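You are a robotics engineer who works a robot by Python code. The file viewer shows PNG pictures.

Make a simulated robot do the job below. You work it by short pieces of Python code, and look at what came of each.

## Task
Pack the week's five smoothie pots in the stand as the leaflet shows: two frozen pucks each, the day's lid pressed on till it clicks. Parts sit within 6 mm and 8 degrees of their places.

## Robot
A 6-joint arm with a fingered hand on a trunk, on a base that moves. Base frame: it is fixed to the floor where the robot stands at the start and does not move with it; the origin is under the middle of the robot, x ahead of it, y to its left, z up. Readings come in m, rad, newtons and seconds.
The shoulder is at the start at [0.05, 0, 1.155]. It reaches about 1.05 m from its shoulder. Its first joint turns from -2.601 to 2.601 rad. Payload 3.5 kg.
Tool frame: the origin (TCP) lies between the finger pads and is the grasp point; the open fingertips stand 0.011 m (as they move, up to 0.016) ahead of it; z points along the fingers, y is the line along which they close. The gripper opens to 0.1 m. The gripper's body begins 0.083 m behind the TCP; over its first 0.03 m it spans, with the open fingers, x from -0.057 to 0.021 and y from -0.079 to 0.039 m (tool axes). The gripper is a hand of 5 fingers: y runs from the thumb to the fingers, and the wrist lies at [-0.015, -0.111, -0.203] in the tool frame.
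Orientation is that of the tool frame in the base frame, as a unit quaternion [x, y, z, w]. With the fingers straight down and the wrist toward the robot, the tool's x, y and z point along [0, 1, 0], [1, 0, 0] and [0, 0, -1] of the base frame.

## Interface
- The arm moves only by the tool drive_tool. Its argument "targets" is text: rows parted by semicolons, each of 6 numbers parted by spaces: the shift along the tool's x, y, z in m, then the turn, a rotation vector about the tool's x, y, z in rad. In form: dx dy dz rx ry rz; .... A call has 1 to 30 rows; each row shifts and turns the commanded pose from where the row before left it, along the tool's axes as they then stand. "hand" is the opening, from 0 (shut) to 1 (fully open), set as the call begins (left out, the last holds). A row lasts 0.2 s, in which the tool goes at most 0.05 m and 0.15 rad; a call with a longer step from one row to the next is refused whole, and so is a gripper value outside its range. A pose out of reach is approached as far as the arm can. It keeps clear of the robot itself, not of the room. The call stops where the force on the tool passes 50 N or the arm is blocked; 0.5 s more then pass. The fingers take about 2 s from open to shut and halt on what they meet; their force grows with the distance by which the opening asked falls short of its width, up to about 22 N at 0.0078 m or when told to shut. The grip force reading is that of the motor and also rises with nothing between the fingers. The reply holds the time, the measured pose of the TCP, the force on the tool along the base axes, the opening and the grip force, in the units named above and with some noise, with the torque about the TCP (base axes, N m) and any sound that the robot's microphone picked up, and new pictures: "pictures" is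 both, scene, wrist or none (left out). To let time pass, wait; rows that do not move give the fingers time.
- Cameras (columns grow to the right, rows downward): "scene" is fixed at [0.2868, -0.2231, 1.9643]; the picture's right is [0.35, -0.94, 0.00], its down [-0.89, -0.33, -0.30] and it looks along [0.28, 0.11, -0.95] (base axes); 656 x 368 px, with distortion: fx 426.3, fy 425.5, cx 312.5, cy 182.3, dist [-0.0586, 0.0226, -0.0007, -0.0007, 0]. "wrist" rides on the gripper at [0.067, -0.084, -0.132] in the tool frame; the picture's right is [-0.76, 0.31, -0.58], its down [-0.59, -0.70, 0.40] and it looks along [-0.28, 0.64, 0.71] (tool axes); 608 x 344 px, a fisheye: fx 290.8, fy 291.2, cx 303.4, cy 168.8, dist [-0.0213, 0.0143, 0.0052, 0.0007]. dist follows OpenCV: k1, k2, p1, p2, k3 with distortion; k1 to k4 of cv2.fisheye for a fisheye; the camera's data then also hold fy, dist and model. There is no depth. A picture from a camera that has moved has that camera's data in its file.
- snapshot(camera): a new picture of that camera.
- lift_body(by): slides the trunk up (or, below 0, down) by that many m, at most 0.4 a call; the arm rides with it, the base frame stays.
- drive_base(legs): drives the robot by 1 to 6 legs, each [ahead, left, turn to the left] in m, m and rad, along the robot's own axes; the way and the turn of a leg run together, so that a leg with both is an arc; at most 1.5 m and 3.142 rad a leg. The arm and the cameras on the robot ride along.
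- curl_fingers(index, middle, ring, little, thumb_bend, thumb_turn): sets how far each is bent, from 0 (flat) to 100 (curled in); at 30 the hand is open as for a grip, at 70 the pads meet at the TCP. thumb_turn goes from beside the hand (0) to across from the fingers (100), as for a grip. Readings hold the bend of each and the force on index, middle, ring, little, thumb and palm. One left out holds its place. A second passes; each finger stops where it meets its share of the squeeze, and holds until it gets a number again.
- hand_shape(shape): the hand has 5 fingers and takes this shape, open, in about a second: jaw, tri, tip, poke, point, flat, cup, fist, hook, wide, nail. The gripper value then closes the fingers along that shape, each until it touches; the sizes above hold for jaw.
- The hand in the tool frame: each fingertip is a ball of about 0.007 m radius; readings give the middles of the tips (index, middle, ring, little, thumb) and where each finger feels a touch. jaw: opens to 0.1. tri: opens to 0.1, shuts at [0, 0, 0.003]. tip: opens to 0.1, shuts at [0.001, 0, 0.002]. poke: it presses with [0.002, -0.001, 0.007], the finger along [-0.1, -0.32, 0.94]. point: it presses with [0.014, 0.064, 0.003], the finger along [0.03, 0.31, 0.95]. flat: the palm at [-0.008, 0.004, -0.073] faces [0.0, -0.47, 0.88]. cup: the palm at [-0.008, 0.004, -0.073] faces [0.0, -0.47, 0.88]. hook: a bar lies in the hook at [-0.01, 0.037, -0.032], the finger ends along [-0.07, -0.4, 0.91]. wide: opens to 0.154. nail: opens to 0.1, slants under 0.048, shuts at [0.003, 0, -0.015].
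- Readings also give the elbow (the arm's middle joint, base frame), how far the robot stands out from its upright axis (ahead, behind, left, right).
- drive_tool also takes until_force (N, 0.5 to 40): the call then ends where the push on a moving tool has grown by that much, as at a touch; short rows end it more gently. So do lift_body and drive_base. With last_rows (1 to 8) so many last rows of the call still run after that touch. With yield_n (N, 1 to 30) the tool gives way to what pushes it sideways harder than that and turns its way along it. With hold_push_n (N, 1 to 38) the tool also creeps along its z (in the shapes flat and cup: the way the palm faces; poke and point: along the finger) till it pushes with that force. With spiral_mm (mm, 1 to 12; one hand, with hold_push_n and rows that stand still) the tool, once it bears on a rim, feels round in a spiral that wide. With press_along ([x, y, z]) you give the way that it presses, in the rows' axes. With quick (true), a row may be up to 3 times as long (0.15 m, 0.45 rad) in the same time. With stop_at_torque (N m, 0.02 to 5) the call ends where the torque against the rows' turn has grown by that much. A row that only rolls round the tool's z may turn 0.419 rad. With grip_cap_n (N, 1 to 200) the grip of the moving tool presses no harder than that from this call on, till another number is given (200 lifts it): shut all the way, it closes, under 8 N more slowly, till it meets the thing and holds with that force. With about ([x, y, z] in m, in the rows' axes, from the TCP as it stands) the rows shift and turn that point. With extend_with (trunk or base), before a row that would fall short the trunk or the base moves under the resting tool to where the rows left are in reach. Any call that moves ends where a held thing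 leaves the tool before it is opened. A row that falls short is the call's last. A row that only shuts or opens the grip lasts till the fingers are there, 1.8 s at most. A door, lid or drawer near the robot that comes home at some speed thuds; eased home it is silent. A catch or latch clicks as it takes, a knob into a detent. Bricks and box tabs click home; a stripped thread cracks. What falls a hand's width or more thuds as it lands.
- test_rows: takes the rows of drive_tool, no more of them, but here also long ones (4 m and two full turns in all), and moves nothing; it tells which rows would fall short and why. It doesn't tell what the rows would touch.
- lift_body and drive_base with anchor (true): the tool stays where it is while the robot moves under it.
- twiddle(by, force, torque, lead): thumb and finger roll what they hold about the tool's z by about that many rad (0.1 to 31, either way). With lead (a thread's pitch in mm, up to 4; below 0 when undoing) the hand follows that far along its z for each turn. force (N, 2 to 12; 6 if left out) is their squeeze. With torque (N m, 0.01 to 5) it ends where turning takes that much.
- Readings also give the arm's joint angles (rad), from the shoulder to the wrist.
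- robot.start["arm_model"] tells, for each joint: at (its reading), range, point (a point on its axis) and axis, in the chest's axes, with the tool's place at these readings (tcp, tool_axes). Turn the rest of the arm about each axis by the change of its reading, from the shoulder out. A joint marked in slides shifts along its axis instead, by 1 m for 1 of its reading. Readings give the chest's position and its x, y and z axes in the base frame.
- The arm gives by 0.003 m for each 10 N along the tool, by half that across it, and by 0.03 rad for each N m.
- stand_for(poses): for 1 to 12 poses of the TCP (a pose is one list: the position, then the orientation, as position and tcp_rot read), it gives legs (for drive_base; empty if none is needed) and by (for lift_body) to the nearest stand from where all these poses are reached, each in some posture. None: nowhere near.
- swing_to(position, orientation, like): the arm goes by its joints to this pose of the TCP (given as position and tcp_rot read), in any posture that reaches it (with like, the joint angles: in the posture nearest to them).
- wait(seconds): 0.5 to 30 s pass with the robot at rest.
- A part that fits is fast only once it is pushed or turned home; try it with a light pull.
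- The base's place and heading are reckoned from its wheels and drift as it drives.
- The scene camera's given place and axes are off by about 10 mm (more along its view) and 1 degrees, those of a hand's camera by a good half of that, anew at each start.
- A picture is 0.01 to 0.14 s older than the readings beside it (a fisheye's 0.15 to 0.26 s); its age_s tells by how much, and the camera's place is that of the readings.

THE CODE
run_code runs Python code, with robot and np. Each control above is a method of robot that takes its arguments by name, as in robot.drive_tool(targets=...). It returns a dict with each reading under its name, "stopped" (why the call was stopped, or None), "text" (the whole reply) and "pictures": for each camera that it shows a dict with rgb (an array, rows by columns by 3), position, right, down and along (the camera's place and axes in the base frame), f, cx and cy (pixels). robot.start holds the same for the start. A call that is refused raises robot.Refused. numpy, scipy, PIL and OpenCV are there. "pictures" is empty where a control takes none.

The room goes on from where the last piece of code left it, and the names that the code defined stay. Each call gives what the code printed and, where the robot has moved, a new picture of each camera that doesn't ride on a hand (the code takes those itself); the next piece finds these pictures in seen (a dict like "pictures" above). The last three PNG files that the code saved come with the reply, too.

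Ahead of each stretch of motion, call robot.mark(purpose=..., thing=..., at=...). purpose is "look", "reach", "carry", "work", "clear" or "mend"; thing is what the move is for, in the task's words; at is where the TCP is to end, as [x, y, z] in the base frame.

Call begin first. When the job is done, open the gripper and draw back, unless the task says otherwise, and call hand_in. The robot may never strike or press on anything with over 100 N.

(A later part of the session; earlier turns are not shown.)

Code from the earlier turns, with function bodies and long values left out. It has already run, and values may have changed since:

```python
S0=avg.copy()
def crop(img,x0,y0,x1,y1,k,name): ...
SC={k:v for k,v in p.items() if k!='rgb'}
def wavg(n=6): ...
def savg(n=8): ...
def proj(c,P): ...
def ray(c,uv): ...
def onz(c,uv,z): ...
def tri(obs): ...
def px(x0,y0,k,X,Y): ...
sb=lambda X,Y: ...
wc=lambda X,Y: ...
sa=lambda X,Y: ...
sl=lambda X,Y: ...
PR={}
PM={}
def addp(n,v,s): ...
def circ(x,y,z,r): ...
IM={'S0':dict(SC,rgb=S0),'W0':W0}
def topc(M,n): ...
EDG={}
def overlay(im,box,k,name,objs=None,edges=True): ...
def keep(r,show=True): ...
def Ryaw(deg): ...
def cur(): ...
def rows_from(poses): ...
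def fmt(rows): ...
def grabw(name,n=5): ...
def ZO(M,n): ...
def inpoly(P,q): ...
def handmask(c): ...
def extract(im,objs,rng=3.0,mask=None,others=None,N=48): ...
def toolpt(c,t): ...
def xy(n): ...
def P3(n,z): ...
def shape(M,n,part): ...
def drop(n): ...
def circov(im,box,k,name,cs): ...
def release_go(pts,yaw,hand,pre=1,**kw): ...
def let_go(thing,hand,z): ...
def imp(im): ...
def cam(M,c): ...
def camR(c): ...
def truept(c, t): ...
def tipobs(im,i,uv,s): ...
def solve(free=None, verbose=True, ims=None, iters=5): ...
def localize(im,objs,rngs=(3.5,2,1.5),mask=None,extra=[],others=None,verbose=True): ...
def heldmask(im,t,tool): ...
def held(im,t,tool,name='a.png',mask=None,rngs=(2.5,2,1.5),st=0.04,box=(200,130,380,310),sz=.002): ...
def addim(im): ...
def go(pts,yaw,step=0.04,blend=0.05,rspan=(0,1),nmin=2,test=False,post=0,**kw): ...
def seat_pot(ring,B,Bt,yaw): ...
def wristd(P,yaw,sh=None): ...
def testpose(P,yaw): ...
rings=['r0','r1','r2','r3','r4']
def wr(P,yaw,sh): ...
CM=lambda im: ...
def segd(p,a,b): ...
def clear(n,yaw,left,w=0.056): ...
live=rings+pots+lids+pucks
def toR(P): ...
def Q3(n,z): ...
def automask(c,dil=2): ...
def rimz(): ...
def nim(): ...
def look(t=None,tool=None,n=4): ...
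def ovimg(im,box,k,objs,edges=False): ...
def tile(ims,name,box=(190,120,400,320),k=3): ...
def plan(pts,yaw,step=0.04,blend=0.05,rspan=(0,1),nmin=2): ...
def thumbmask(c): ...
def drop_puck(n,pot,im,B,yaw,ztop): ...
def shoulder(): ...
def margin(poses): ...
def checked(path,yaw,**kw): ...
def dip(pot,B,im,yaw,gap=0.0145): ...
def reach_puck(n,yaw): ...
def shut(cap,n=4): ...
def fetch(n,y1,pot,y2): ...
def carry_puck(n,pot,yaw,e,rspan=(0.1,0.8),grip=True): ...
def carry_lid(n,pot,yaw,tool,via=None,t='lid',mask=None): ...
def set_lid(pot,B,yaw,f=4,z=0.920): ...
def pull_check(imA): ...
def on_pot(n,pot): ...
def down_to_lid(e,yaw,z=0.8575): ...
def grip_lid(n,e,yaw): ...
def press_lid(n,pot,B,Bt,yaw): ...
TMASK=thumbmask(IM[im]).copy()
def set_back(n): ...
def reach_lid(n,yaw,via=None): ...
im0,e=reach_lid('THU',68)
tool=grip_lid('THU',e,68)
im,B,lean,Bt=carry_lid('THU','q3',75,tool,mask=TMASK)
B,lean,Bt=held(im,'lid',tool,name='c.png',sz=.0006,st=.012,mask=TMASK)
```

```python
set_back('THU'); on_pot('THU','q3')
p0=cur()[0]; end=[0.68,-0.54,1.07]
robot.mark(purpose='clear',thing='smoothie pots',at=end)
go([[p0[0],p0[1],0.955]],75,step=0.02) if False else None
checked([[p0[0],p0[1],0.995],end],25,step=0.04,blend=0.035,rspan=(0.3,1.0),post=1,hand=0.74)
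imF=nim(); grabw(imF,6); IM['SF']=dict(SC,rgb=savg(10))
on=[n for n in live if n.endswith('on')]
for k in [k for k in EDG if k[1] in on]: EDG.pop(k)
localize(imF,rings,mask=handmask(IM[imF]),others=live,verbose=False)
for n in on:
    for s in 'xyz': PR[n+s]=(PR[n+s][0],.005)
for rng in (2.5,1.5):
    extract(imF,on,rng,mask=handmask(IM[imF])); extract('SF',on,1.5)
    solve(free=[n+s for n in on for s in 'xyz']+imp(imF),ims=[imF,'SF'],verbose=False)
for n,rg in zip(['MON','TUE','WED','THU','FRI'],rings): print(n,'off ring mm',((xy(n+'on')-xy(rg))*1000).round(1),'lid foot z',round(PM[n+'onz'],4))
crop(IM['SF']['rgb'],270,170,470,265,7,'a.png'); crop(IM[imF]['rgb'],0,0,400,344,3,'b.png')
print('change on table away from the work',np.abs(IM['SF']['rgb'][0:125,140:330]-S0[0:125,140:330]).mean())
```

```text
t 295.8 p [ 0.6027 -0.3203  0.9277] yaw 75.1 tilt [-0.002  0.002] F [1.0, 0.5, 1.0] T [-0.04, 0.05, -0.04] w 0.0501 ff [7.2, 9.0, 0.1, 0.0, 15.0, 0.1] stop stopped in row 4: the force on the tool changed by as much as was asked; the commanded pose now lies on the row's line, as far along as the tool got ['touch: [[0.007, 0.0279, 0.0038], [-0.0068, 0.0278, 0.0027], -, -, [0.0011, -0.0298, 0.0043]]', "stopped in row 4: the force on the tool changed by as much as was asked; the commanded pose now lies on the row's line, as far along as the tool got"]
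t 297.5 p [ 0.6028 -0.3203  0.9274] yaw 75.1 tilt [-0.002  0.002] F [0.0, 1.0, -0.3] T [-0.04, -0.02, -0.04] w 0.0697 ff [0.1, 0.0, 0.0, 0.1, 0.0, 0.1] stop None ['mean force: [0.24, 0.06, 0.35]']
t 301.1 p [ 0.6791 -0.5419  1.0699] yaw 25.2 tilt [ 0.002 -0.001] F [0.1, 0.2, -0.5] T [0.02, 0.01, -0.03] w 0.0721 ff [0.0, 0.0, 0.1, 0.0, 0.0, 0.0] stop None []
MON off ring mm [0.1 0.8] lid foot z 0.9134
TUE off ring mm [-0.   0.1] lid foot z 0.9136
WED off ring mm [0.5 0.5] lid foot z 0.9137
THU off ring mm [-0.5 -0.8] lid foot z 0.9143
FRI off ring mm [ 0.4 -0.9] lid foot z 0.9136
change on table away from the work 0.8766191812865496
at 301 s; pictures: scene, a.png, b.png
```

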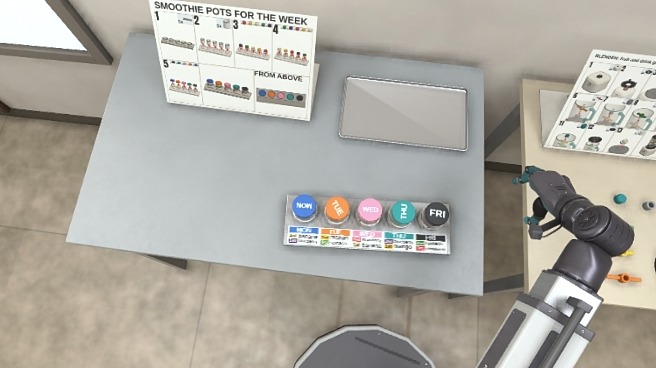

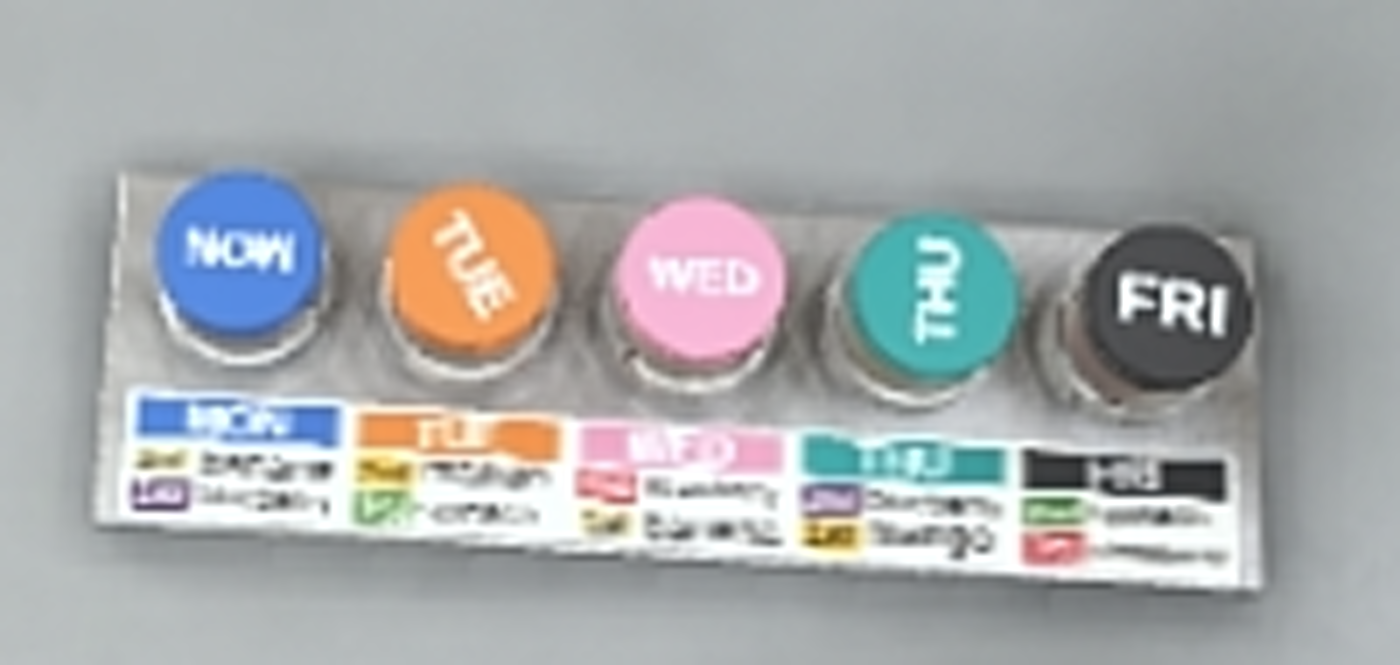

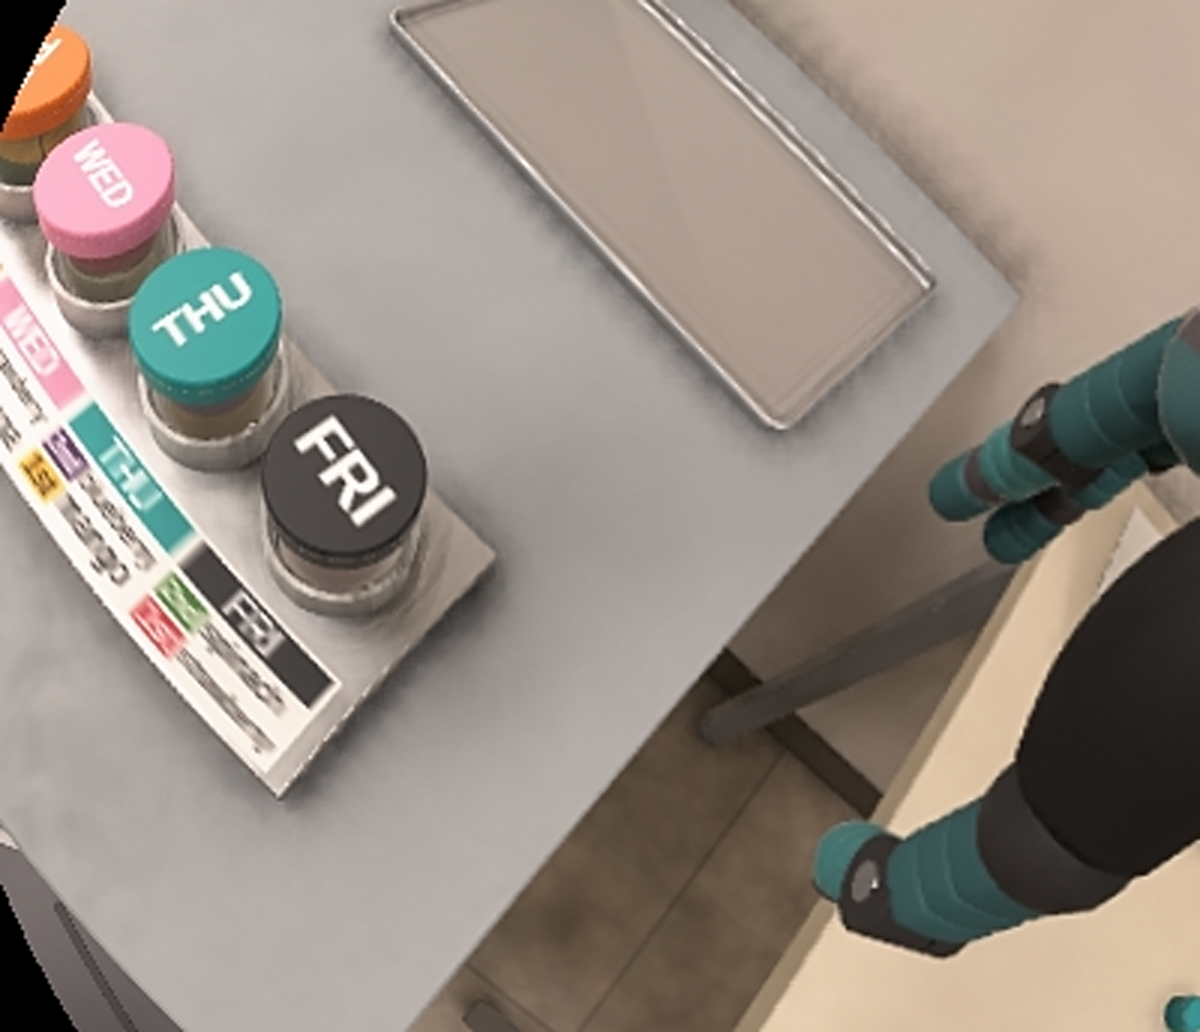

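Request:
hand_in()

```text
Handed in.
```

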